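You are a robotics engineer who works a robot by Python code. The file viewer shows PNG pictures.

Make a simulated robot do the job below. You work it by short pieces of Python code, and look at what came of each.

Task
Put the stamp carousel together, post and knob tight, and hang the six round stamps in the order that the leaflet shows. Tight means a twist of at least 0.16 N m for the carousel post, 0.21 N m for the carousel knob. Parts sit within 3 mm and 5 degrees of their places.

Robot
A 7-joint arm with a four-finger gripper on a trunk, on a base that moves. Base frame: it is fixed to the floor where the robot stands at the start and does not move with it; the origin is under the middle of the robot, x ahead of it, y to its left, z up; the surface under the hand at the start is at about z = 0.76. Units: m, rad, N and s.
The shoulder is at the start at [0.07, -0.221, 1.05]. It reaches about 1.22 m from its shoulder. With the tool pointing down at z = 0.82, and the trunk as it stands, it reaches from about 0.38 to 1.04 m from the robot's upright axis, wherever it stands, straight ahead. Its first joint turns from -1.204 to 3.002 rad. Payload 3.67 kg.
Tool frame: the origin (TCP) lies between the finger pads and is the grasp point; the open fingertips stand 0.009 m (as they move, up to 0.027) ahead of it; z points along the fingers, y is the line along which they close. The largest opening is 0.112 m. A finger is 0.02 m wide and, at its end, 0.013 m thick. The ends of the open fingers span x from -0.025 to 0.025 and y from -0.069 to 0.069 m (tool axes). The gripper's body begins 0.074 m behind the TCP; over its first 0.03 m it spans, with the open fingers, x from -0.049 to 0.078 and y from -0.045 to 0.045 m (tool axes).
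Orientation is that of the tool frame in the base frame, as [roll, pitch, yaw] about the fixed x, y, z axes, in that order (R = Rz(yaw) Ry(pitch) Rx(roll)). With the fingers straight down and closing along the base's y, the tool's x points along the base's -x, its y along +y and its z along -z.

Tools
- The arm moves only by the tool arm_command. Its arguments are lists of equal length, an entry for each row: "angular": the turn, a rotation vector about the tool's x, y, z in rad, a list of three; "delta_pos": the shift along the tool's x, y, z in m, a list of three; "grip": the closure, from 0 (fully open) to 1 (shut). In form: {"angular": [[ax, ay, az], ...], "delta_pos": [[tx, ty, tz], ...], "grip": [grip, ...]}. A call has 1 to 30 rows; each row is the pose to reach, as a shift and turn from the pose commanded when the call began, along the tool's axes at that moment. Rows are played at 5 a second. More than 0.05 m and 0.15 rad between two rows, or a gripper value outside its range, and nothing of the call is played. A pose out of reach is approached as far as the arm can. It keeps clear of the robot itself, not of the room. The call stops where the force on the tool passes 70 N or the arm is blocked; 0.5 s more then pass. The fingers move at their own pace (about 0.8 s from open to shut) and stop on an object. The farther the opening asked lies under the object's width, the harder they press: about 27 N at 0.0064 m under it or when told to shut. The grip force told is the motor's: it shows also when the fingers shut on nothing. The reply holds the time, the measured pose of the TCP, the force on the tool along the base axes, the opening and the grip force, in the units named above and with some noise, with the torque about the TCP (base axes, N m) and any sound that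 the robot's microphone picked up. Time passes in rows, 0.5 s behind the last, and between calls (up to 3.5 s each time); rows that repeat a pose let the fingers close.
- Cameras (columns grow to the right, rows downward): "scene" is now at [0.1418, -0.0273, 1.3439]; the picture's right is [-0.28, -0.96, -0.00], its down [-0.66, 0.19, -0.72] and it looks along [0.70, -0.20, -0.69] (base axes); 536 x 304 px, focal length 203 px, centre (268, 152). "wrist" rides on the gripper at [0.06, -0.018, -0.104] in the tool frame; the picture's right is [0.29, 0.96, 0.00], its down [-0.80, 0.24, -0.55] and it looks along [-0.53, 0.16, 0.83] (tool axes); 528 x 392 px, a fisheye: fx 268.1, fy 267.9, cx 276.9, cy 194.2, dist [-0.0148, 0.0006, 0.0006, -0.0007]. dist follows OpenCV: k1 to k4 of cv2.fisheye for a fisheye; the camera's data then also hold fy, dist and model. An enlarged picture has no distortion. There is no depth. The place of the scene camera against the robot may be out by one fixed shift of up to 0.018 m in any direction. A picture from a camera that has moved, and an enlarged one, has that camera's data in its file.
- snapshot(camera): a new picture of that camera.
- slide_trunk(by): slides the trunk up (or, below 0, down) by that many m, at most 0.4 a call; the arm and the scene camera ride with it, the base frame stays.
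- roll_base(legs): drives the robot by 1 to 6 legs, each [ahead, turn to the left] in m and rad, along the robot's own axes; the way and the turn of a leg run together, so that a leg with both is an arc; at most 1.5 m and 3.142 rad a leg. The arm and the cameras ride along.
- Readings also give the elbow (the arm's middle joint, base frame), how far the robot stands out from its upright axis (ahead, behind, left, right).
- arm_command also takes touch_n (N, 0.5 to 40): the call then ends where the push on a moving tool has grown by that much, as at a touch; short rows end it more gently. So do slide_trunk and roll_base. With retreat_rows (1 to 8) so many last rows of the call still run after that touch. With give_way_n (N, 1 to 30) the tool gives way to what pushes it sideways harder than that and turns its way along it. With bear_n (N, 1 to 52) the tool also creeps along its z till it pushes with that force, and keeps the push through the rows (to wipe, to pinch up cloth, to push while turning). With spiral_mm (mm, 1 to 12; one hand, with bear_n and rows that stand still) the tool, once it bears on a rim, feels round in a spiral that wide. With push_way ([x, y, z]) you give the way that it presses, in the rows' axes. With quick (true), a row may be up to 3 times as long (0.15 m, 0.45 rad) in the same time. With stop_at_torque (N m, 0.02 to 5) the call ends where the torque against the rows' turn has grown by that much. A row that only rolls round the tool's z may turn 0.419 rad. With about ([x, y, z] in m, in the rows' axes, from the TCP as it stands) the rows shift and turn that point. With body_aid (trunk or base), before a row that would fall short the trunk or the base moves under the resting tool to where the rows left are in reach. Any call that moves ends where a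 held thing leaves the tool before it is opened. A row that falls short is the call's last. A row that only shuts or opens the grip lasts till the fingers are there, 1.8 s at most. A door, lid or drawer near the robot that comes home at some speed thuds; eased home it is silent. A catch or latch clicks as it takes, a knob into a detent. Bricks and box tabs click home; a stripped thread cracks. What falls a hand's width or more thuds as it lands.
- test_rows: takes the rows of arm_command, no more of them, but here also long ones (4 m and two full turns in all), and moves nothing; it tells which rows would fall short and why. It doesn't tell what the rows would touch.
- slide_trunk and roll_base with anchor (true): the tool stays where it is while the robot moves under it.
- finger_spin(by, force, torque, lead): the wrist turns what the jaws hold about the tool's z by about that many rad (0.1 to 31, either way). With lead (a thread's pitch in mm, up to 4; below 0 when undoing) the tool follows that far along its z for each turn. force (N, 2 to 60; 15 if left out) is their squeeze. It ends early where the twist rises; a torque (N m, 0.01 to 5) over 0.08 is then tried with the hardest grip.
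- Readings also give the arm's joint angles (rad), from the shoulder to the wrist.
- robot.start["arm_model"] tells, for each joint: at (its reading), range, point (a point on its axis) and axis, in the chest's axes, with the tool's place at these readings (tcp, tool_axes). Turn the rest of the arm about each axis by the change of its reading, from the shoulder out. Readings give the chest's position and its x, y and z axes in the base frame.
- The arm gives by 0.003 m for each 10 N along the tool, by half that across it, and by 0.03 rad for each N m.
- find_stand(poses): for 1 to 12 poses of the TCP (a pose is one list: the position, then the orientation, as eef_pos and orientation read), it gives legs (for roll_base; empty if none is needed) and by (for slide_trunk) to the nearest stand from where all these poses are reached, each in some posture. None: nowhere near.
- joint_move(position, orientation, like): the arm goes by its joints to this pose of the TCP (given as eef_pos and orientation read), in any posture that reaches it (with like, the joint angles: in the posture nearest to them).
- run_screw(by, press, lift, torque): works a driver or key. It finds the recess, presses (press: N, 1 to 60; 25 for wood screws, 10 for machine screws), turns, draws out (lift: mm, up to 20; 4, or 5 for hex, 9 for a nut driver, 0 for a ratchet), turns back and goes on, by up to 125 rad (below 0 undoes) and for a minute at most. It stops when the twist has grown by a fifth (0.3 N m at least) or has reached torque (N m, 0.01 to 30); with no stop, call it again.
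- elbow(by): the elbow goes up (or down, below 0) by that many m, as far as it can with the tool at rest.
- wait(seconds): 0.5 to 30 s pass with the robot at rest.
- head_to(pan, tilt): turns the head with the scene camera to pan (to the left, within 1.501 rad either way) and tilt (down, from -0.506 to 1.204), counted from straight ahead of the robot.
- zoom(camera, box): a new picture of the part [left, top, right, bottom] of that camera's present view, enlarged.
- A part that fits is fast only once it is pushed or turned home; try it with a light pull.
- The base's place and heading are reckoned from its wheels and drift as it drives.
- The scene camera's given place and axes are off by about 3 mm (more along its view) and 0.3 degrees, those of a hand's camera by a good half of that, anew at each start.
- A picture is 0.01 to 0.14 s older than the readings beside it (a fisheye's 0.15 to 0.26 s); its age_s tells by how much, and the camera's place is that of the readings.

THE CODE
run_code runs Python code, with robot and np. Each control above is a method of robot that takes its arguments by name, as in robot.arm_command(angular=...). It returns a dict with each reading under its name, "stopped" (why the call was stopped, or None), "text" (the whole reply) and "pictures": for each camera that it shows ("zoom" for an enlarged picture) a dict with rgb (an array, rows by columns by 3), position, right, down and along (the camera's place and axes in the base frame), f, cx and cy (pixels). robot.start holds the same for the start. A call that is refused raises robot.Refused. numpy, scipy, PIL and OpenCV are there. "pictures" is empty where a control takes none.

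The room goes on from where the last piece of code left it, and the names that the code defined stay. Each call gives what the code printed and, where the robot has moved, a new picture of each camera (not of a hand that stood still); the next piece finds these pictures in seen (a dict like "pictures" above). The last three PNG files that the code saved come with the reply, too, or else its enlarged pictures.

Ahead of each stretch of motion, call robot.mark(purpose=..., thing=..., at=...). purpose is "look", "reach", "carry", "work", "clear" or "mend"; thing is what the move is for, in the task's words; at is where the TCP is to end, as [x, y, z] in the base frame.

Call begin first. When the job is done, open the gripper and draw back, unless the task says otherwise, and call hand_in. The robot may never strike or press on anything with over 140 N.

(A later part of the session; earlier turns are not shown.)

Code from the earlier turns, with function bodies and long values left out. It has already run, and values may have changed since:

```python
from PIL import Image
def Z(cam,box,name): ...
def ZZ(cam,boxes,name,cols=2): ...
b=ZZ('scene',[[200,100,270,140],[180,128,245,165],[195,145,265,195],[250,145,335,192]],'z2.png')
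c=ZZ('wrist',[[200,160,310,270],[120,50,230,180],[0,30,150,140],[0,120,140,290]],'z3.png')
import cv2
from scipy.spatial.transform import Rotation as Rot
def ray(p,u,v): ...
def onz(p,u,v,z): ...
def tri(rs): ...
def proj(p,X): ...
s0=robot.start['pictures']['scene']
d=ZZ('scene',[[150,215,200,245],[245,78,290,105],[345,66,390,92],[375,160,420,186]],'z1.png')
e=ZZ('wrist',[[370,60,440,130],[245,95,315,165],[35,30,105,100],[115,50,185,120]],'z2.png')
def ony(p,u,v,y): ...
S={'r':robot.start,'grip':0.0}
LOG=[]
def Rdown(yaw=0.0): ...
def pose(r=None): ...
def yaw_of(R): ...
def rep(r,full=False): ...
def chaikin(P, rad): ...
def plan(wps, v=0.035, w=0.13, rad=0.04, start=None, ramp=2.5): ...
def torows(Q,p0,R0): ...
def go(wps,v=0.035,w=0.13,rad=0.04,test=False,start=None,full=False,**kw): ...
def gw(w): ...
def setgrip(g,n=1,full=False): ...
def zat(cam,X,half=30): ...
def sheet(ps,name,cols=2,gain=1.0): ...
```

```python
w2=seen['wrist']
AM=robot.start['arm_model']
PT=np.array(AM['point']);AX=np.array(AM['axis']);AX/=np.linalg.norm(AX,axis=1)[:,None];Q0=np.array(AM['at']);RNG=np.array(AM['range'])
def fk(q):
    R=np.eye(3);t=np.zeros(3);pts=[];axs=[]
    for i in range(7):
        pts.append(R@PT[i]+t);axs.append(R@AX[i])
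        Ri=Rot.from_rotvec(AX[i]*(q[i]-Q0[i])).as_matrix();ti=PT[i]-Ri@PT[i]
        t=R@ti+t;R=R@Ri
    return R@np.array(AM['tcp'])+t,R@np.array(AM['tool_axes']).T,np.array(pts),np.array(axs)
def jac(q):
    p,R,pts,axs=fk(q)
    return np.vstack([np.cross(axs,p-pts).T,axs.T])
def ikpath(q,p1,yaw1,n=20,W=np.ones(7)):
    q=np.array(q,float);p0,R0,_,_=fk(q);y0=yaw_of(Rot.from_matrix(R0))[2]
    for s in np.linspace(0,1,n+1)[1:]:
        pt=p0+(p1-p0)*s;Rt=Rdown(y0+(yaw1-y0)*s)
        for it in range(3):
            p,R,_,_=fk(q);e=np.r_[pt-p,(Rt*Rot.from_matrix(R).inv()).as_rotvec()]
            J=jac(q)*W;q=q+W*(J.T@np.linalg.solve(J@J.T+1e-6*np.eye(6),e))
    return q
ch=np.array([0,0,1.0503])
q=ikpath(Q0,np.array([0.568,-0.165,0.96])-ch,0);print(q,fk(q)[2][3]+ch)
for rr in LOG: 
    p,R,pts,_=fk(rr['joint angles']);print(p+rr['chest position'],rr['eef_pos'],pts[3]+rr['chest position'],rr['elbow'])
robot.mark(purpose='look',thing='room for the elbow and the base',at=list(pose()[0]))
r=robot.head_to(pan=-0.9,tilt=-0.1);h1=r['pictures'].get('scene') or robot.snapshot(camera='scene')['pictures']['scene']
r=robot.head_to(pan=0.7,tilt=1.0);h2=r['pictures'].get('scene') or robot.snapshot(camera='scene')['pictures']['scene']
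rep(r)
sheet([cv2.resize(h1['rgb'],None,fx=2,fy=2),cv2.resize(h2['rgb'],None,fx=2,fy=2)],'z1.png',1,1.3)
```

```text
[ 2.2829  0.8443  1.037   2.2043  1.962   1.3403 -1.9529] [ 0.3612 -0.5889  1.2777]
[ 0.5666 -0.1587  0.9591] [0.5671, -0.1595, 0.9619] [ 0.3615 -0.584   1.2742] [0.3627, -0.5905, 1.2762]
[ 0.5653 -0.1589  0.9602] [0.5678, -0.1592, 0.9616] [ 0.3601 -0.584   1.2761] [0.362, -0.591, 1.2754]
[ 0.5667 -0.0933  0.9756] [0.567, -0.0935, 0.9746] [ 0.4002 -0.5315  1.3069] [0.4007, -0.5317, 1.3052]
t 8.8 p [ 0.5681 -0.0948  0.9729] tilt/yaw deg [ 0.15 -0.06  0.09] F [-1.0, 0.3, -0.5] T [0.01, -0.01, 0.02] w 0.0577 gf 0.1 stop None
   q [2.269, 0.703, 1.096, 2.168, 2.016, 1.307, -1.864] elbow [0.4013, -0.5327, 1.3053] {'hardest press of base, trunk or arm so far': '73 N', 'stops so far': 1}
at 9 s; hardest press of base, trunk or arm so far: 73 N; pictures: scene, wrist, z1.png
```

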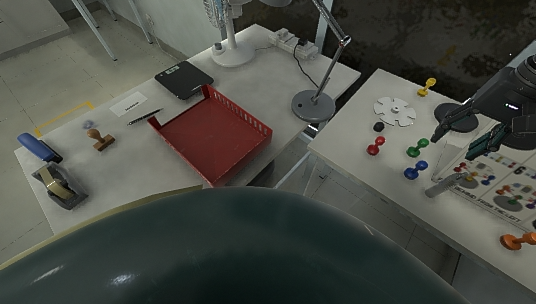

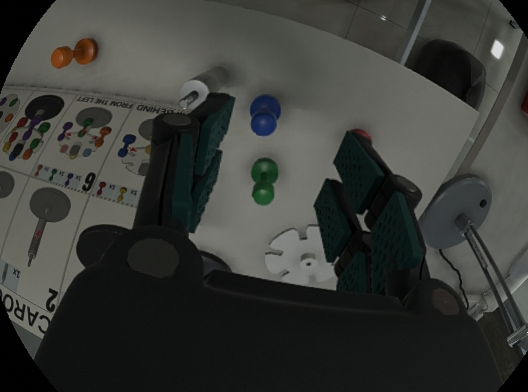

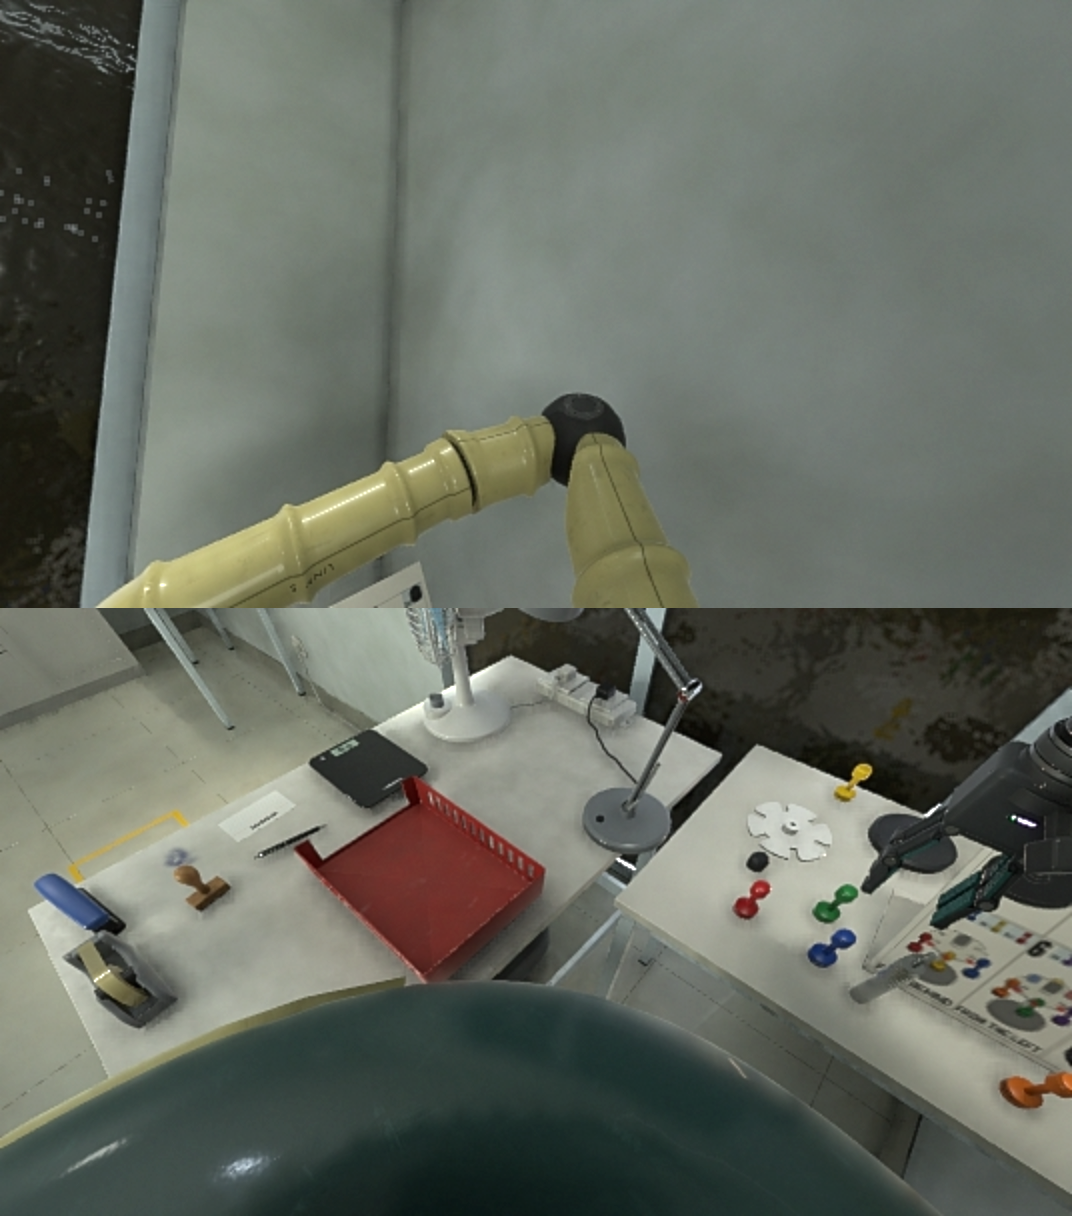

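```python
def selfmotion(q,dz):
    q=np.array(q,float);p0,R0,pts,_=fk(q);zt=pts[3][2]+dz
    for i in range(400):
        J=jac(q);n=np.linalg.svd(J)[2][-1]
        z=fk(q)[2][3][2];g=(fk(q+1e-4*n)[2][3][2]-z)/1e-4
        if abs(zt-z)<1e-3 or abs(g)<0.01:break
        q=q+n*np.clip((zt-z)/g,-0.02,0.02)
        p,R,_,_=fk(q);e=np.r_[p0-p,Rot.from_matrix(R0@R.T).as_rotvec()];q=q+np.linalg.pinv(jac(q))@e
    return q
qn=np.array(S['r']['joint angles'])
for dz in (0.15,0.19,0.21):
    q=selfmotion(qn,dz);print('dz',dz,q,fk(q)[2][3]+ch)
    q=ikpath(q,np.array([0.568,-0.165,0.86])-ch,0);print(' post',q,fk(q)[2][3]+ch)
    c2=ch+[0.1,0,0.2]
    for n,p,y in [('base',[0.92,-0.145,0.88],0),('far',[1.01,-0.145,0.92],0),('yellow',[0.99,0,0.83],0),('red',[0.6,0.02,0.83],0),('purple',[0.92,-0.4,0.83],0),('orange',[0.563,-0.36,0.83],0)]:
        q=ikpath(q,np.array(p)-c2,y);print('  ',n,q,fk(q)[2][3]+c2, 'margin',np.minimum(q-RNG[:,0],RNG[:,1]-q).min().round(2))
for u,v in [(720,755-608),(465,980-608),(30,910-608)]: print('desk',onz(h2,u/2,v/2,0.75))
for z in (0,0.3):
  for u,v in [(490,840),(440,792),(492,880)]: print('bin',onz(s0,u/3,v/3,z))
print('leg',onz(s0,648/3,868/3,0),onz(s0,1022/3,748/3,0))
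```

```text
dz 0.15 [ 2.6355  0.4381  0.6407  2.1679  2.333   0.9467 -2.1358] [ 0.3281 -0.4218  1.4564]
 post [ 2.5349  0.4698  0.452   2.2411  2.1195  0.7528 -2.1113] [ 0.3652 -0.4422  1.4188]
   base [ 1.9839  0.324   0.5557  1.5423  2.1665  0.7962 -2.3847] [ 0.6394 -0.3683  1.4226] margin 0.62
   far [ 1.9159  0.2907  0.6415  1.2632  2.2526  0.9703 -2.5509] [ 0.6544 -0.3492  1.3938] margin 0.45
   yellow [ 1.7868  0.0825  0.6526  1.178   2.2506  0.8953 -2.3995] [ 0.684  -0.2418  1.3337] margin 0.48
   red [ 2.2475 -0.3368  0.3563  2.1723  1.9728  0.0846 -1.4945] [ 0.5706 -0.0371  1.5286] margin 0.06
   purple [ 1.9467  0.6182  0.4389  1.4533  2.1514  0.7796 -2.7383] [ 0.5845 -0.5098  1.3788] margin 0.26
   orange [ 2.2883  0.612  -0.0456  2.3331  1.1782  0.3804 -1.6658] [ 0.5137 -0.5212  1.5024] margin 0.18
dz 0.19 [ 2.7268  0.3068  0.5104  2.1679  2.5105  0.8357 -2.2981] [ 0.3008 -0.361   1.4964]
 post [ 2.6061  0.3084  0.3243  2.2411  2.3361  0.6043 -2.2931] [ 0.3541 -0.3678  1.4621]
   base [ 2.037   0.2277  0.4205  1.5423  2.3596  0.7056 -2.4946] [ 0.6403 -0.3239  1.4501] margin 0.5
   far [ 1.965   0.2168  0.5016  1.2632  2.4236  0.902  -2.6326] [ 0.6545 -0.3158  1.4175] margin 0.37
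   yellow [ 1.8332  0.0125  0.5173  1.178   2.4333  0.8303 -2.4827] [ 0.6805 -0.2095  1.3549] margin 0.41
   red [ 2.2625 -0.3759  0.336   2.1723  2.3791  0.0472 -1.8817] [ 0.5609 -0.0189  1.5297] margin 0.03
   purple [ 1.9776  0.5555  0.3402  1.4533  2.2753  0.7211 -2.8025] [ 0.5951 -0.485   1.3964] margin 0.2
   orange [ 2.1765  0.0386 -0.325   2.3331  2.0677 -0.2787 -2.3044] [ 0.6163 -0.2528  1.5178] margin 0.18
dz 0.21 [ 2.7739  0.218   0.4365  2.1679  2.6452  0.7784 -2.4234] [ 0.2842 -0.3183  1.5156]
 post [ 2.6352  0.215   0.2605  2.2411  2.5003  0.5349 -2.4385] [ 0.3479 -0.3227  1.4795]
   base [ 2.0642  0.1603  0.335   1.5423  2.5077  0.6548 -2.5889] [ 0.6399 -0.2922  1.4643] margin 0.35
   far [ 1.9928  0.1607  0.4058  1.2632  2.5547  0.861  -2.7019] [ 0.6539 -0.29    1.4312] margin 0.3
   yellow [ 1.86   -0.0402  0.4241  1.178   2.5724  0.7922 -2.5533] [ 0.6768 -0.1852  1.3667] margin 0.29
   red [ 2.2663 -0.3859  0.3309  2.1723  2.59    0.0402 -2.0878] [ 0.5583 -0.0143  1.5299] margin 0.02
   purple [ 1.9968  0.5022  0.2633  1.4533  2.3879  0.6775 -2.867 ] [ 0.6036 -0.4631  1.4088] margin 0.14
   orange [ 2.2023  0.1207 -0.2819  2.3331  2.245  -0.2015 -2.5186] [ 0.6062 -0.2937  1.5263] margin 0.18
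desk [0.9768 0.2441 0.75  ]
desk [0.2295 0.2921 0.75  ]
desk [-0.1544  0.9432  0.75  ]
bin [0.6385 0.458  0.    ]
bin [0.7574 0.5619 0.    ]
bin [0.5687 0.4494 0.    ]
bin [0.5276 0.3497 0.3   ]
bin [0.62   0.4304 0.3   ]
bin [0.4734 0.343  0.3   ]
leg [0.5067 0.1706 0.    ] [ 0.5021 -0.616  -0.    ]
at 9 s; hardest press of base, trunk or arm so far: 73 N; pictures: none, as the robot has not moved
```

```python
robot.mark(purpose='mend',thing='elbow away from the wall',at=list(pose()[0]))
r=rep(robot.elbow(by=0.16),True)
robot.mark(purpose='look',thing='carousel post',at=list(pose()[0]))
r=rep(robot.head_to(pan=-0.15,tilt=0.76))
f=[zat('wrist',X,h) for X,h in [([0.568,-0.165,0.85],35),([0.595,-0.10,0.80],35),([0.678,-0.08,0.8],35),([0.815,0.02,0.77],40)]]
sheet(f,'z1.png',2,1.4)
```

```text
time_s: 10.7
eef_pos: [0.5684, -0.0951, 0.9728]
orientation: [3.139, 0.0, -3.14]
wrist_force: [-0.9, -0.1, -0.6]
wrist_torque: [0.01, -0.02, 0.01]
grip_width: 0.0577
grasp_force: 0.1
joint angles: [2.644, 0.428, 0.628, 2.168, 2.347, 0.935, -2.149]
elbow: [0.3232, -0.4177, 1.4574]
trunk travel left (down, up): [-0.498, 0.342]
robot x, y, heading: [0.0052, -0.0006, 0.004]
stands out: [0.634, 0.28, 0.3, 0.51]
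chest position: [0.0006, -0.0006, 1.0488]
chest axes: [[1.0, -0.0001, -0.0003], [0.0001, 1.0, 0.0007], [0.0003, -0.0007, 1.0]]
head pan, tilt: [0.702, 0.998]
hardest press of base, trunk or arm so far: 73 N
stops so far: 1
t 12.2 p [ 0.5681 -0.0947  0.9729] tilt/yaw deg [ 0.15 -0.06  0.09] F [0.0, -0.3, -0.6] T [-0.01, -0.02, -0.02] w 0.0577 gf 0.0 stop None
   q [2.642, 0.428, 0.63, 2.168, 2.346, 0.935, -2.149] elbow [0.3232, -0.4177, 1.4574] {'hardest press of base, trunk or arm so far': '73 N', 'stops so far': 1}
at 12 s; hardest press of base, trunk or arm so far: 73 N; pictures: scene, wrist, z1.png
```

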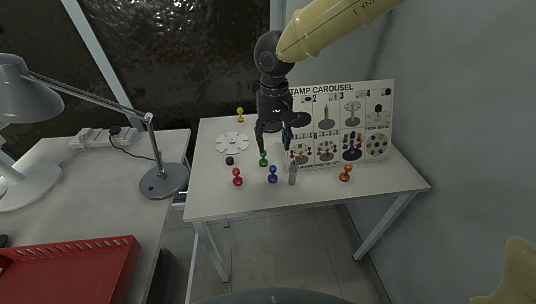

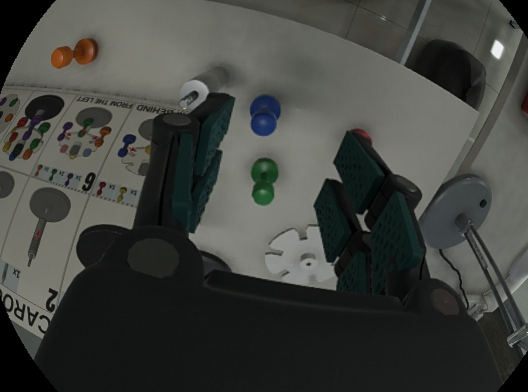

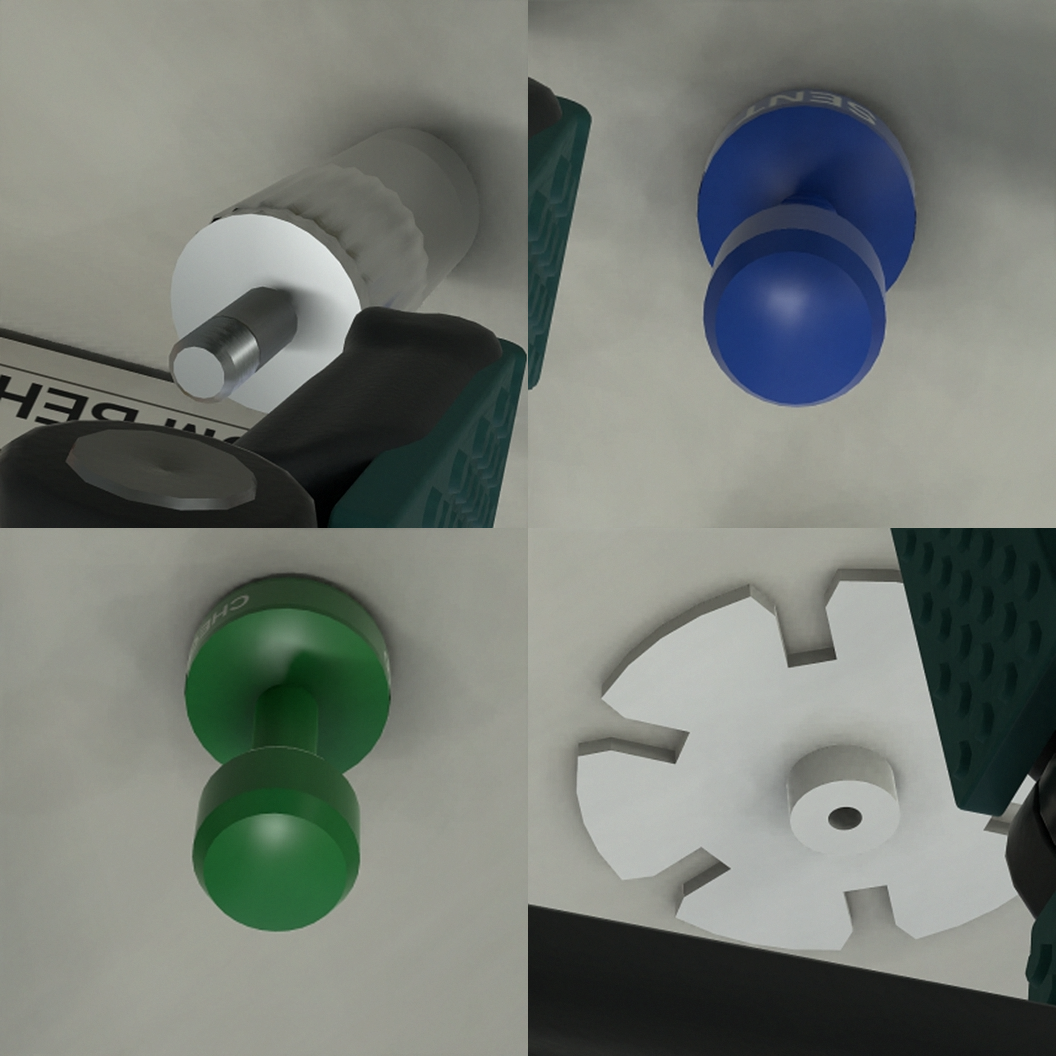

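```python
print('post top',tri([ray(f[0],199,373),ray(e[3],690-528,864-528)]))
print('blue top',tri([ray(f[1],793-528,328),ray(c[1],897-528,289)]))
print('green top',tri([ray(f[2],276,872-528),ray(c[1],928-528,477)]))
print('hub top',tri([ray(f[3],845-528,818-528),ray(c[0],264,336)]))
for A,B in [((789,667),(219,233)),((836,659),(249,227)),((675,763),(156,302)),((690,732),(161,279)),((676,917),(172,413)),((916,938),(333,430))]:
    print('disc',tri([ray(f[3],A[0]-528,A[1]-528),ray(c[0],*B)]))
def circ(c,r,n=72):
    t=np.linspace(0,2*np.pi,n,endpoint=False);return np.array(c)+np.stack([r*np.cos(t),r*np.sin(t),0*t],1)
def draw(p,Xs,gain=1.4):
    im=np.clip(p['rgb']*gain,0,255).astype(np.uint8).copy()
    for X in Xs:
        for u,v in proj(p,X):
            if abs(u)<5000 and abs(v)<5000: cv2.circle(im,(int(round(u*8)),int(round(v*8))),7,(255,40,255),-1,cv2.LINE_AA,3)
    return im
def cfit(p,uv,z,off=(0,0)):
    P=np.array([onz(p,u-off[0],v-off[1],z)[:2] for u,v in uv]);m=P.mean(0);Pm=P-m
    s=np.linalg.lstsq(np.c_[2*Pm,np.ones(len(P))],(Pm**2).sum(1),rcond=None)[0]
    r=np.sqrt(s[2]+s[0]**2+s[1]**2);return s[:2]+m,round(r,5),round(np.abs(np.linalg.norm(Pm-s[:2],axis=1)-r).max(),5)
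for z in (0.855,0.86,0.865,0.87): print(z,'post shoulder',cfit(f[0],[(171,285),(190,234),(245,213),(310,235),(360,305),(265,409)],z))
for z in (0.75,0.76,0.77): print(z,'post foot',cfit(f[0],[(365,137),(400,127),(445,143),(472,178),(479,215)],z))
```

```text
post top (array([ 0.569 , -0.1645,  0.8932]), [0.000353742824350091, 0.0003537428243501018])
blue top (array([ 0.5924, -0.1003,  0.8288]), [0.00012022152617024417, 0.00012022152617016347])
green top (array([ 0.6737, -0.0779,  0.8286]), [0.00032063128001460703, 0.0003206312800148958])
hub top (array([0.8184, 0.0372, 0.7786]), [0.0007573165284204838, 0.0007573165284204483])
disc (array([0.7796, 0.008 , 0.7677]), [0.0007795574165271145, 0.0007795574165272805])
disc (array([0.7734, 0.0189, 0.7675]), [0.0007015920341486596, 0.0007015920341488956])
disc (array([ 0.8246, -0.0092,  0.7656]), [0.0006962269723642534, 0.0006962269723643767])
disc (array([ 0.8096, -0.0097,  0.768 ]), [0.0007409081490481162, 0.00074090814904782])
disc (array([0.8863, 0.0103, 0.7663]), [0.0006141334412333046, 0.0006141334412331514])
disc (array([0.8761, 0.0832, 0.7655]), [0.0010162138362590565, 0.0010162138362590602])
0.855 post shoulder (array([ 0.5708, -0.1669]), np.float64(0.01318), np.float64(0.00026))
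0.86 post shoulder (array([ 0.5694, -0.1657]), np.float64(0.01289), np.float64(0.00026))
0.865 post shoulder (array([ 0.5679, -0.1645]), np.float64(0.01259), np.float64(0.00025))
0.87 post shoulder (array([ 0.5665, -0.1633]), np.float64(0.01229), np.float64(0.00024))
0.75 post foot (array([ 0.5722, -0.1679]), np.float64(0.01385), np.float64(9e-05))
0.76 post foot (array([ 0.5702, -0.1662]), np.float64(0.01342), np.float64(9e-05))
0.77 post foot (array([ 0.5681, -0.1645]), np.float64(0.013), np.float64(8e-05))
at 12 s; hardest press of base, trunk or arm so far: 73 N; pictures: none, as the robot has not moved
```

```python
def predict(wps):
    q=np.array(S['r']['joint angles']);c_=np.array(S['r']['chest position']);y=S.get('yaw',0)
    for wp in wps:
        if len(wp)>1 and wp[1] is not None:y=wp[1]
        p0,R0,_,_=fk(q);y0=yaw_of(Rot.from_matrix(R0))[2]
        q=ikpath(q,np.array(wp[0])-c_,y0+(y-y0+np.pi)%(2*np.pi)-np.pi);el=fk(q)[2][3]+c_
        print('  pred',np.array(wp[0]),q.round(2),'elbow',el.round(3),'margin',np.minimum(q-RNG[:,0],RNG[:,1]-q).min().round(2))
        assert el[1]>-0.545,'elbow near wall'
wps=[([0.569,-0.165,0.955],0,gw(0.052)),([0.569,-0.165,0.852],0,gw(0.05))]
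predict(wps)
robot.mark(purpose='reach',thing='carousel post',at=[0.569,-0.165,0.852])
r=go(wps,v=0.028,rad=0.025)
g=[zat('wrist',[0.569,-0.165,0.865],70),zat('wrist',[0.569,-0.165,0.875],45)]
sheet(g,'z1.png',2,1.4)
sheet([zat('scene',[0.569,-0.165,0.84],25)],'z2.png',1,1.4)
```

```text
pred [ 0.569 -0.165  0.955] [ 2.67  0.53  0.52  2.21  2.27  0.94 -2.21] elbow [ 0.307 -0.47   1.442] margin 0.3
  pred [ 0.569 -0.165  0.852] [ 2.53  0.46  0.44  2.24  2.12  0.73 -2.11] elbow [ 0.37  -0.437  1.417] margin 0.27
t 14.5 p [ 0.5682 -0.1663  0.8527] tilt/yaw deg [-0.38  0.    0.21] F [0.4, 0.5, 0.3] T [-0.03, 0.01, 0.01] w 0.0517 gf 0.0 stop None
   q [2.531, 0.45, 0.44, 2.239, 2.122, 0.735, -2.115] elbow [0.3689, -0.4348, 1.4202] {"joints allow a turn about the tool's z of": [5.76, -1.047], 'hardest press of base, trunk or arm so far': '73 N', 'stops so far': 1}
at 14 s; hardest press of base, trunk or arm so far: 73 N; pictures: scene, wrist, z1.png, z2.png
```

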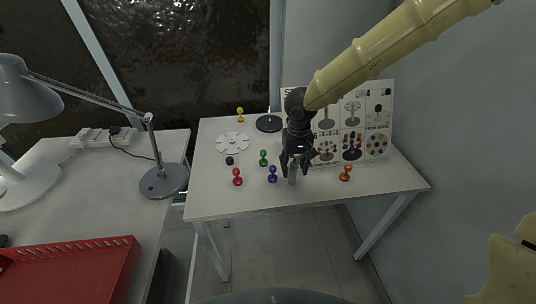

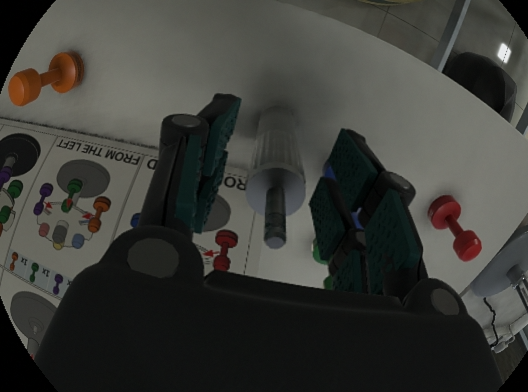

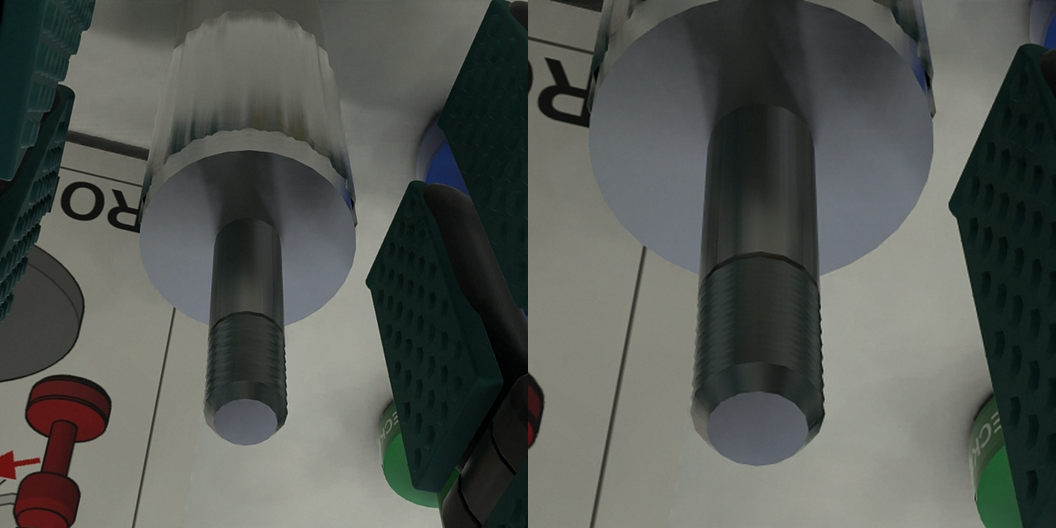

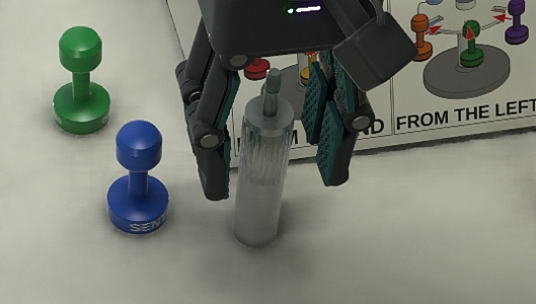

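```python
print('post top',tri([ray(f[0],199,373),ray(e[3],690-528,864-528),ray(g[1],757-528,428)]))
for z in (0.86,0.864,0.868): print(z,'post shoulder',cfit(g[0],[(140,240),(170,180),(248,150),(325,180),(356,240),(325,303),(170,301)],z))
for z in (0.89,0.892,0.894): print(z,onz(g[1],757-528,428,z),cfit(g[1],[(707,428),(757,392),(808,428),(757,465)],z,(528,0)))
print(g[0]['position'],pose()[0]+pose()[1].apply([0.06,-0.018,-0.104]))
rr=robot.snapshot(camera='wrist');print(rr['text'])
bb=[zat('scene',[0.922,-0.143,0.785],16),zat('scene',[0.922,-0.143,0.785],28)]
sheet(bb,'z2.png',1,1.6)
```

```text
post top (array([ 0.5703, -0.1661,  0.89  ]), [0.0008278240497989294, 0.00022766453275069345, 0.0006039147078993508])
0.86 post shoulder (array([ 0.5707, -0.1664]), np.float64(0.01293), np.float64(0.00014))
0.864 post shoulder (array([ 0.5682, -0.1672]), np.float64(0.0124), np.float64(0.00014))
0.868 post shoulder (array([ 0.5656, -0.1679]), np.float64(0.01186), np.float64(0.00013))
0.89 [ 0.5708 -0.1665  0.89  ] (array([ 0.5709, -0.1664]), np.float64(0.00299), np.float64(2e-05))
0.892 [ 0.5689 -0.167   0.892 ] (array([ 0.569 , -0.1669]), np.float64(0.0029), np.float64(2e-05))
0.894 [ 0.5671 -0.1675  0.894 ] (array([ 0.5672, -0.1675]), np.float64(0.00281), np.float64(2e-05))
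[ 0.5091 -0.1843  0.9564] [ 0.5083 -0.1838  0.9568]
taken
at 14 s; hardest press of base, trunk or arm so far: 73 N; pictures: z2.png
```

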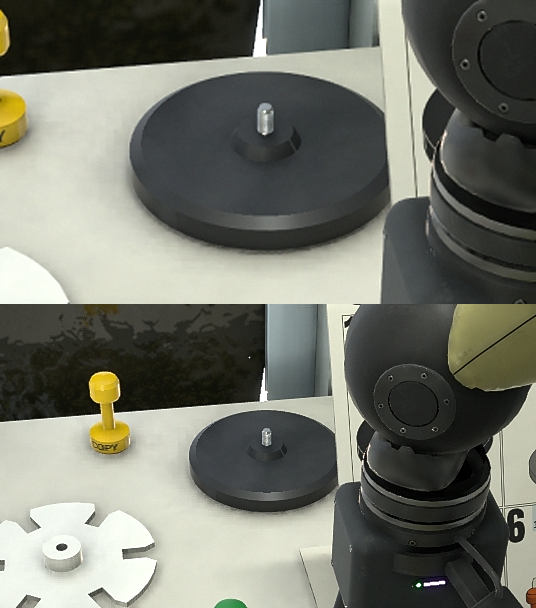

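```python
robot.mark(purpose='reach',thing='carousel post',at=[0.570,-0.166,0.851])
p0,R0=pose()
Q=np.array([[0.5700,-0.1662,0.8515,0,gw(0.036)],[0.5700,-0.1662,0.8515,0,gw(0.026)],[0.5700,-0.1662,0.8515,0,gw(0.016)],[0.5700,-0.1662,0.8515,0,gw(0.016)]])
r=rep(robot.arm_command(**torows(Q,p0,R0)));S['grip']=gw(0.016)
g2=[zat('wrist',[0.570,-0.166,0.865],70),zat('wrist',[0.570,-0.166,0.875],45)]
sheet(g2,'z1.png',2,1.4)
rg=r
```

```text
t 15.8 p [ 0.5709 -0.1657  0.8516] tilt/yaw deg [ 0.21  0.11 -0.15] F [0.5, -0.1, 0.5] T [0.03, 0.09, 0.01] w 0.0249 gf 22.7 stop None
   q [2.525, 0.457, 0.44, 2.236, 2.122, 0.731, -2.115] elbow [0.373, -0.4363, 1.4177] {'mean force': [-0.4, 0.11, -0.05], "joints allow a turn about the tool's z of": [5.76, -1.047], 'hardest press of base, trunk or arm so far': '73 N', 'stops so far': 1}
at 16 s; hardest press of base, trunk or arm so far: 73 N; pictures: scene, wrist, z1.png
```

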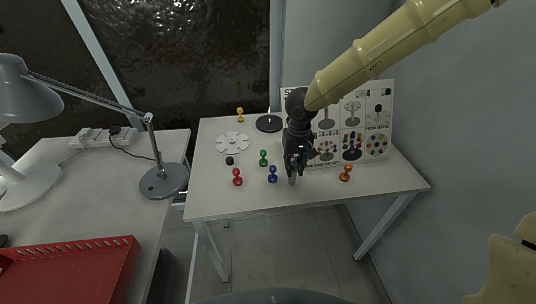

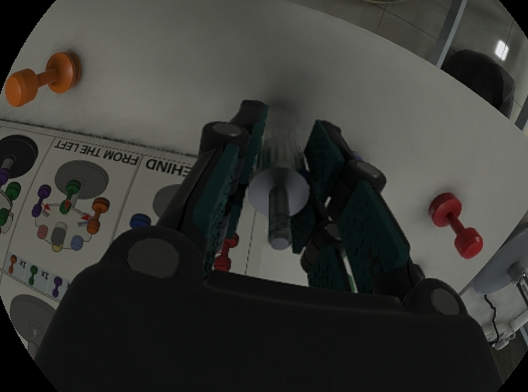

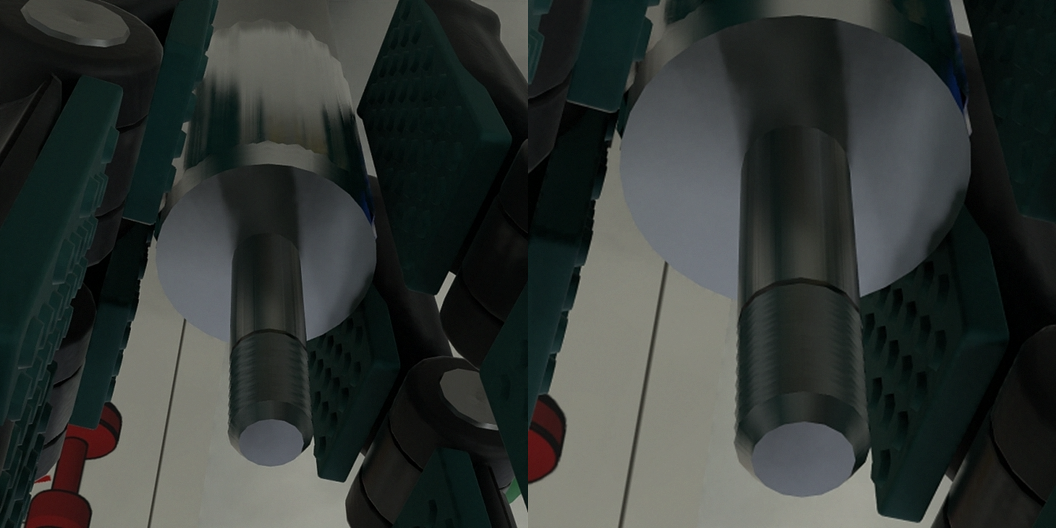

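```python
robot.mark(purpose='carry',thing='carousel post',at=[0.651,-0.166,1.03])
r=rep(robot.slide_trunk(by=0.18))
k1=[zat('scene',[0.78,-0.158,1.025],20),zat('scene',[0.922,-0.143,0.785],20),zat('scene',[0.818,0.037,0.775],20),zat('scene',[0.78,-0.578,1.025],20)]
sheet(k1,'z1.png',2,1.4)
r=rep(robot.roll_base(legs=[[0.08,0]]),True)
```

```text
t 18.1 p [ 0.5708 -0.1667  0.9806] tilt/yaw deg [ 0.21  0.06 -0.15] F [0.8, 0.4, 0.0] T [0.02, 0.04, 0.01] w 0.0157 gf 0.1 stop the held thing left the tool; the commanded pose is now the measured one
   q [2.539, 0.463, 0.445, 2.238, 2.133, 0.745, -2.121] elbow [0.3635, -0.4394, 1.5423] {'heard': 'thud', 'hardest press of base, trunk or arm so far': '73 N', 'stops so far': 1}
time_s: 20.4
eef_pos: [0.6479, -0.1651, 0.9818]
orientation: [3.14, -0.001, 3.141]
wrist_force: [-0.5, 0.5, -0.2]
wrist_torque: [-0.01, -0.05, 0.03]
grip_width: 0.0157
grasp_force: 0.1
joint angles: [2.538, 0.463, 0.445, 2.238, 2.131, 0.744, -2.121]
elbow: [0.4444, -0.4369, 1.5411]
trunk travel left (down, up): [-0.62, 0.22]
robot x, y, heading: [0.0813, -0.0028, 0.002]
stands out: [0.636, 0.28, 0.3, 0.53]
chest position: [0.079, 0.0002, 1.1727]
chest axes: [[1.0, 0.0017, 0.0005], [-0.0017, 1.0, 0.0002], [-0.0005, -0.0002, 1.0]]
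head pan, tilt: [-0.152, 0.759]
hardest press of base, trunk or arm so far: 73 N
stops so far: 1
at 20 s; hardest press of base, trunk or arm so far: 73 N; pictures: scene, wrist, z1.png
```

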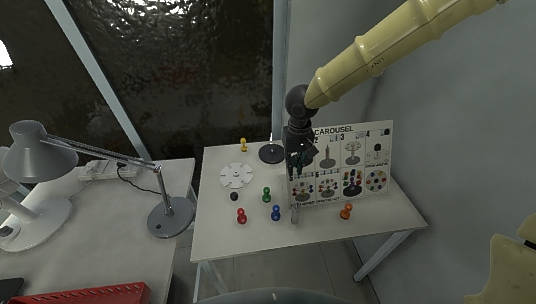

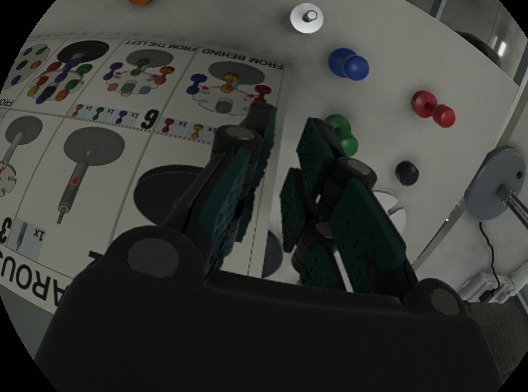

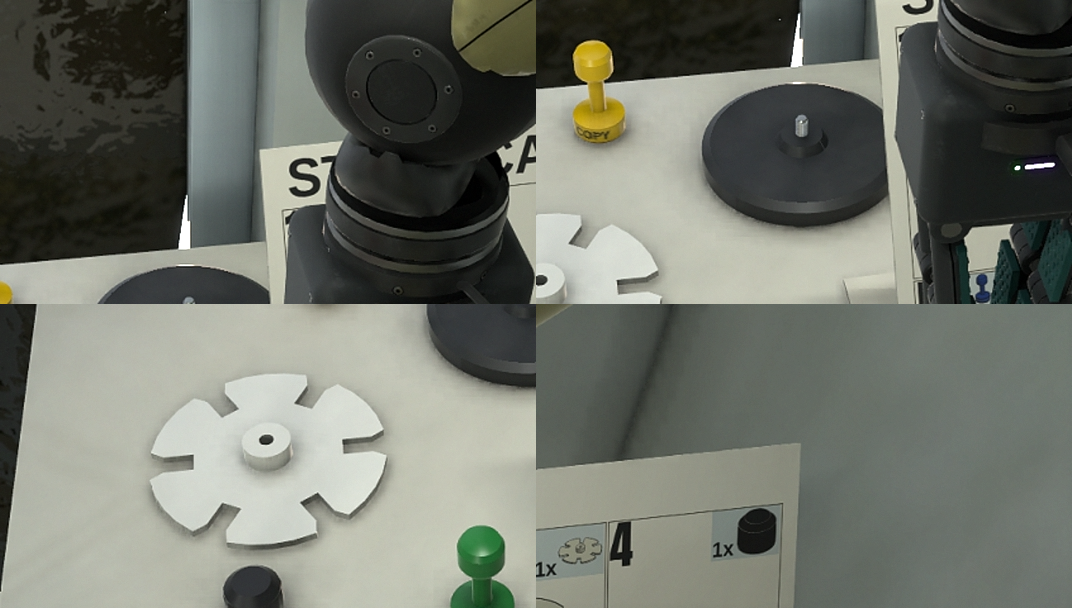

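```python
print(LOG[-2]['text'])
m=[zat('wrist',X,h) for X,h in [([0.57,-0.166,0.85],30),([0.595,-0.10,0.80],35),([0.6,0.022,0.8],35),([0.70,0.048,0.77],30)]]
sheet(m,'z1.png',2,1.3)
k2=[zat('scene',[0.57,-0.166,0.82],22),zat('scene',[0.65,-0.166,0.99],30),zat('scene',[0.818,0.037,0.775],20),zat('scene',[0.922,-0.143,0.785],20)]
sheet(k2,'z2.png',2,1.4)
```

```text
time_s: 18.1
eef_pos: [0.5708, -0.1667, 0.9806]
orientation: [3.138, -0.001, 3.139]
wrist_force: [0.8, 0.4, 0.0]
wrist_torque: [0.02, 0.04, 0.01]
grip_width: 0.0157
grasp_force: 0.1
joint angles: [2.539, 0.463, 0.445, 2.238, 2.133, 0.745, -2.121]
elbow: [0.3635, -0.4394, 1.5423]
trunk travel left (down, up): [-0.62, 0.22]
robot x, y, heading: [0.0053, -0.0006, 0.004]
stands out: [0.638, 0.28, 0.3, 0.532]
chest position: [0.0018, -0.0003, 1.1724]
chest axes: [[1.0, 0.0002, -0.0012], [-0.0002, 1.0, 0.0015], [0.0012, -0.0015, 1.0]]
head pan, tilt: [-0.152, 0.759]
heard: thud
hardest press of base, trunk or arm so far: 73 N
stops so far: 1
stopped: the held thing left the tool; the commanded pose is now the measured one
at 20 s; hardest press of base, trunk or arm so far: 73 N; pictures: z1.png, z2.png
```

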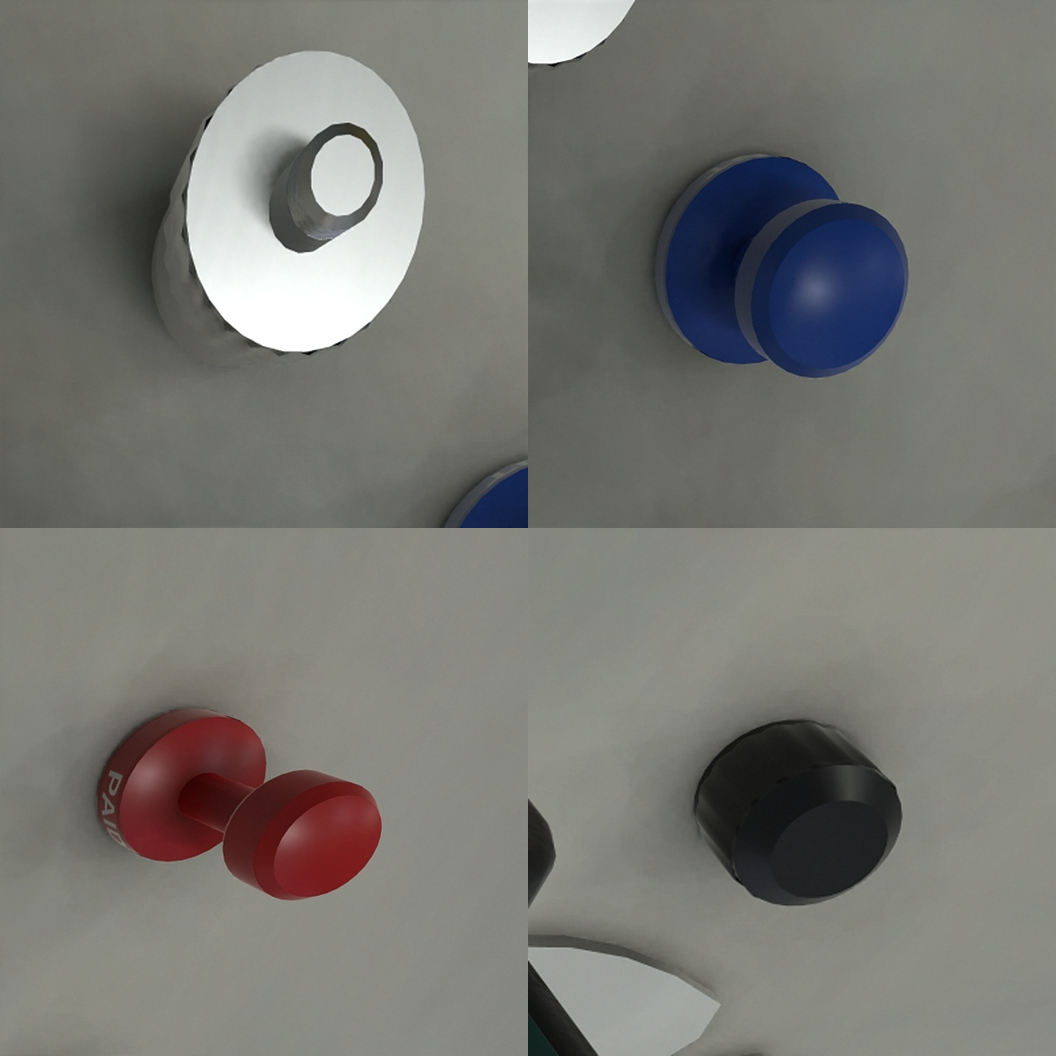

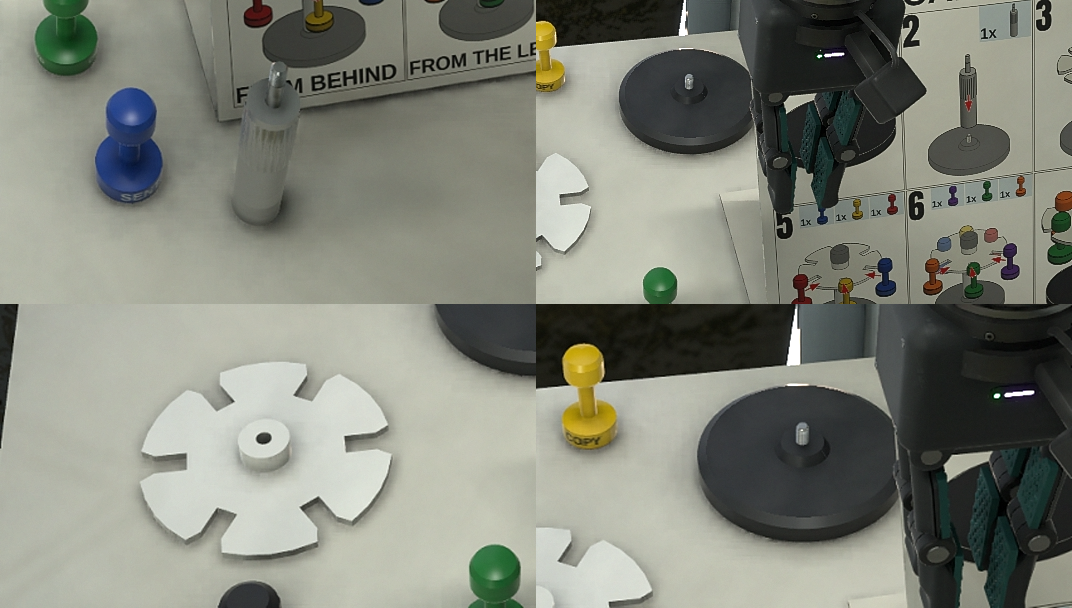

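```python
print('post top',onz(m[0],344,175,0.890))
print('shoulder',cfit(m[0],[(187,205),(222,100),(312,51),(400,100),(425,195),(385,308),(300,351),(215,300)],0.860))
print('blue',onz(m[1],837-528,292,0.827), 'old',onz(f[1],793-528,328,0.827))
print('red',onz(m[2],327,847-528,0.827),'old',onz(e[1],795-528,317,0.827))
print('knob',tri([ray(m[3],829-528,849-528),ray(c[0],371,122)]))
print('leaflet TL',tri([ray(d[1],619-536,113),ray(k1[0],260,149)]),'TR',tri([ray(d[2],167,380-304),ray(k1[3],800-536,443-304)]))
print('hub scene',tri([ray(b[1],762-536,131),ray(k1[2],266,440-304),ray(k2[2],264,438-304)]))
print('stud scene',tri([ray(b[0],340,145),ray(bb[0],265,106),ray(k1[1],801-536,118),ray(k2[3],803-536,426-304)]))
print('post scene',onz(k2[0],278,67,0.9))
Pp=onz(m[0],344,175,0.890)
wps=[([Pp[0],Pp[1],0.965],0,gw(0.052)),([Pp[0],Pp[1],0.848],0,gw(0.046))]
predict(wps)
```

```text
post top [ 0.5648 -0.1621  0.89  ]
shoulder (array([ 0.5649, -0.1622]), np.float64(0.01306), np.float64(0.00026))
blue [ 0.591 -0.097  0.827] old [ 0.5929 -0.1002  0.827 ]
red [0.5974 0.0283 0.827 ] old [0.6003 0.0231 0.827 ]
knob (array([0.697 , 0.0469, 0.7933]), [8.934635648427252e-05, 8.93463564842733e-05])
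leaflet TL (array([ 0.7724, -0.1527,  1.0309]), [5.972746859019427e-05, 5.972746859026002e-05]) TR (array([ 0.7794, -0.5723,  1.0324]), [0.00023112562456650872, 0.00023112562456647294])
hub scene (array([0.8244, 0.0371, 0.7848]), [0.0004565693369416013, 0.00026793621256947236, 0.000720868169584504])
stud scene (array([ 0.9289, -0.1427,  0.8063]), [0.0010945272938321848, 0.0005651696967711447, 0.00012167190053914283, 0.0007077952799969996])
post scene [ 0.5694 -0.1625  0.9   ]
  pred [ 0.5648 -0.1621  0.965 ] [ 2.6   0.42  0.39  2.43  2.03  0.62 -1.96] elbow [ 0.424 -0.418  1.569] margin 0.09
  pred [ 0.5648 -0.1621  0.848 ] [ 2.4   0.18  0.25  2.4   1.68  0.3  -1.62] elbow [ 0.522 -0.305  1.527] margin 0.11
at 20 s; hardest press of base, trunk or arm so far: 73 N; pictures: none, as the robot has not moved
```

```python
robot.mark(purpose='mend',thing='carousel post',at=[0.565,-0.162,0.846])
wps=[([0.5655,-0.1622,0.96],0,gw(0.05)),([0.5655,-0.1622,0.846],0,gw(0.046))]
r=go(wps,v=0.028,rad=0.03)
g=[zat('wrist',[0.565,-0.162,0.865],70),zat('wrist',[0.565,-0.162,0.875],50)]
sheet(g,'z1.png',2,1.4)
sheet([zat('scene',[0.569,-0.165,0.84],25)],'z2.png',1,1.4)
```

```text
t 22.7 p [ 0.567  -0.1607  0.8458] tilt/yaw deg [ 0.21  0.06 -0.03] F [0.1, -0.4, -0.3] T [0.0, -0.04, 0.03] w 0.0458 gf 0.1 stop None
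   q [2.396, 0.175, 0.244, 2.393, 1.681, 0.288, -1.616] elbow [0.5247, -0.3005, 1.5258] {"joints allow a turn about the tool's z of": [5.585, -1.396], 'hardest press of base, trunk or arm so far': '73 N', 'stops so far': 1}
at 23 s; hardest press of base, trunk or arm so far: 73 N; pictures: scene, wrist, z1.png, z2.png
```

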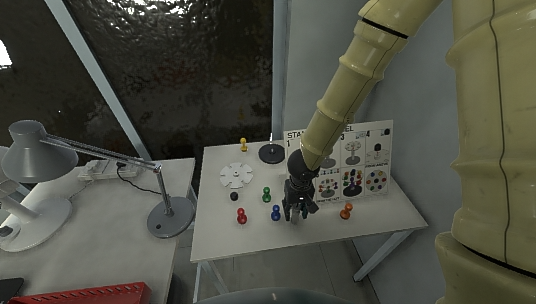

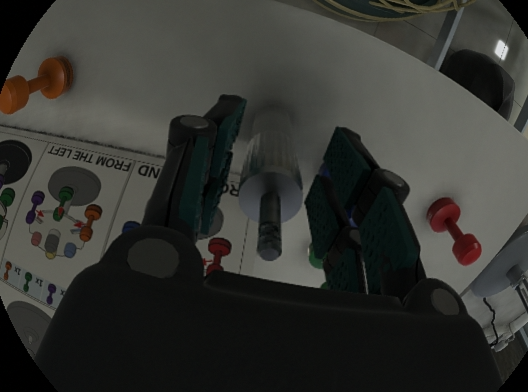

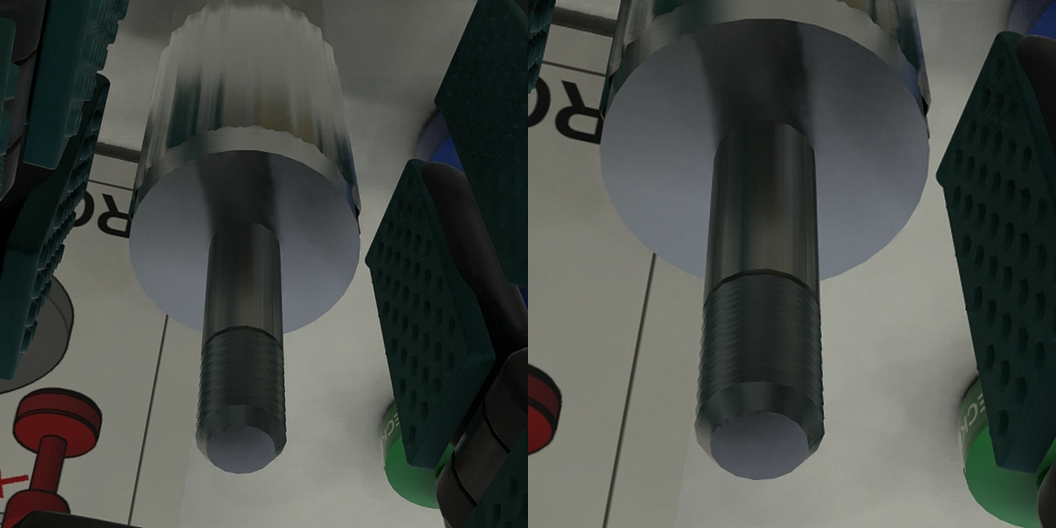

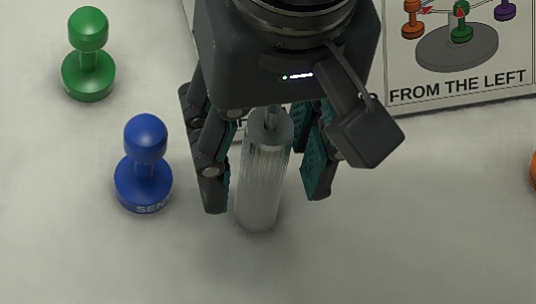

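```python
Pp=onz(g[1],759-528,445,0.890);print(Pp,cfit(g[0],[(129,245),(160,182),(245,150),(330,185),(360,245),(330,310),(160,310)],0.860))
p0,R0=pose()
x,y=Pp[0],Pp[1]
robot.mark(purpose='mend',thing='carousel post',at=[x,y,0.846])
Q=np.array([[x,y,0.846,0,gw(0.034)],[x,y,0.846,0,gw(0.024)],[x,y,0.846,0,1],[x,y,0.846,0,1],[x,y,0.846,0,1]])
r=rep(robot.arm_command(**torows(Q,p0,R0)));S['grip']=1.0;rg=r
g2=[robot.zoom(camera='wrist',box=[215,150,335,275])['pictures']['zoom']]
robot.mark(purpose='carry',thing='carousel post',at=[0.92,-0.14,0.9])
r=rep(robot.arm_command(angular=[[0,0,0]]*5,delta_pos=[[0,0,-0.005],[0,0,-0.014],[0,0,-0.02],[0,0,-0.02],[0,0,-0.02]],grip=[1]*5))
g2.append(robot.zoom(camera='wrist',box=[215,150,335,275])['pictures']['zoom'])
sheet(g2,'z1.png',2,1.4)
sheet([zat('scene',[0.569,-0.165,0.84],25)],'z2.png',1,1.4)
```

```text
[ 0.5682 -0.1633  0.89  ] (array([ 0.5681, -0.1634]), np.float64(0.01314), np.float64(0.00018))
t 24.5 p [ 0.5685 -0.1634  0.8464] tilt/yaw deg [-0.02  0.   -0.09] F [0.9, 0.0, 0.4] T [0.03, -0.02, 0.02] w 0.0241 gf 26.7 stop None
   q [2.396, 0.182, 0.243, 2.391, 1.691, 0.298, -1.634] elbow [0.5242, -0.307, 1.5255] {'mean force': [-0.15, 0.21, 0.55], "joints allow a turn about the tool's z of": [5.585, -1.396], 'hardest press of base, trunk or arm so far': '73 N', 'stops so far': 1}
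t 25.8 p [ 0.5672 -0.164   0.8668] tilt/yaw deg [-0.09  0.11 -0.09] F [0.8, -0.4, -2.3] T [-0.01, -0.01, 0.01] w 0.0241 gf 27.2 stop None
   q [2.431, 0.23, 0.272, 2.403, 1.768, 0.358, -1.714] elbow [0.5066, -0.3266, 1.5305] {'mean force': [-0.17, 0.25, -1.37], "joints allow a turn about the tool's z of": [5.585, -1.222], 'hardest press of base, trunk or arm so far': '73 N', 'stops so far': 1}
at 26 s; hardest press of base, trunk or arm so far: 73 N; pictures: scene, wrist, z1.png, z2.png
```

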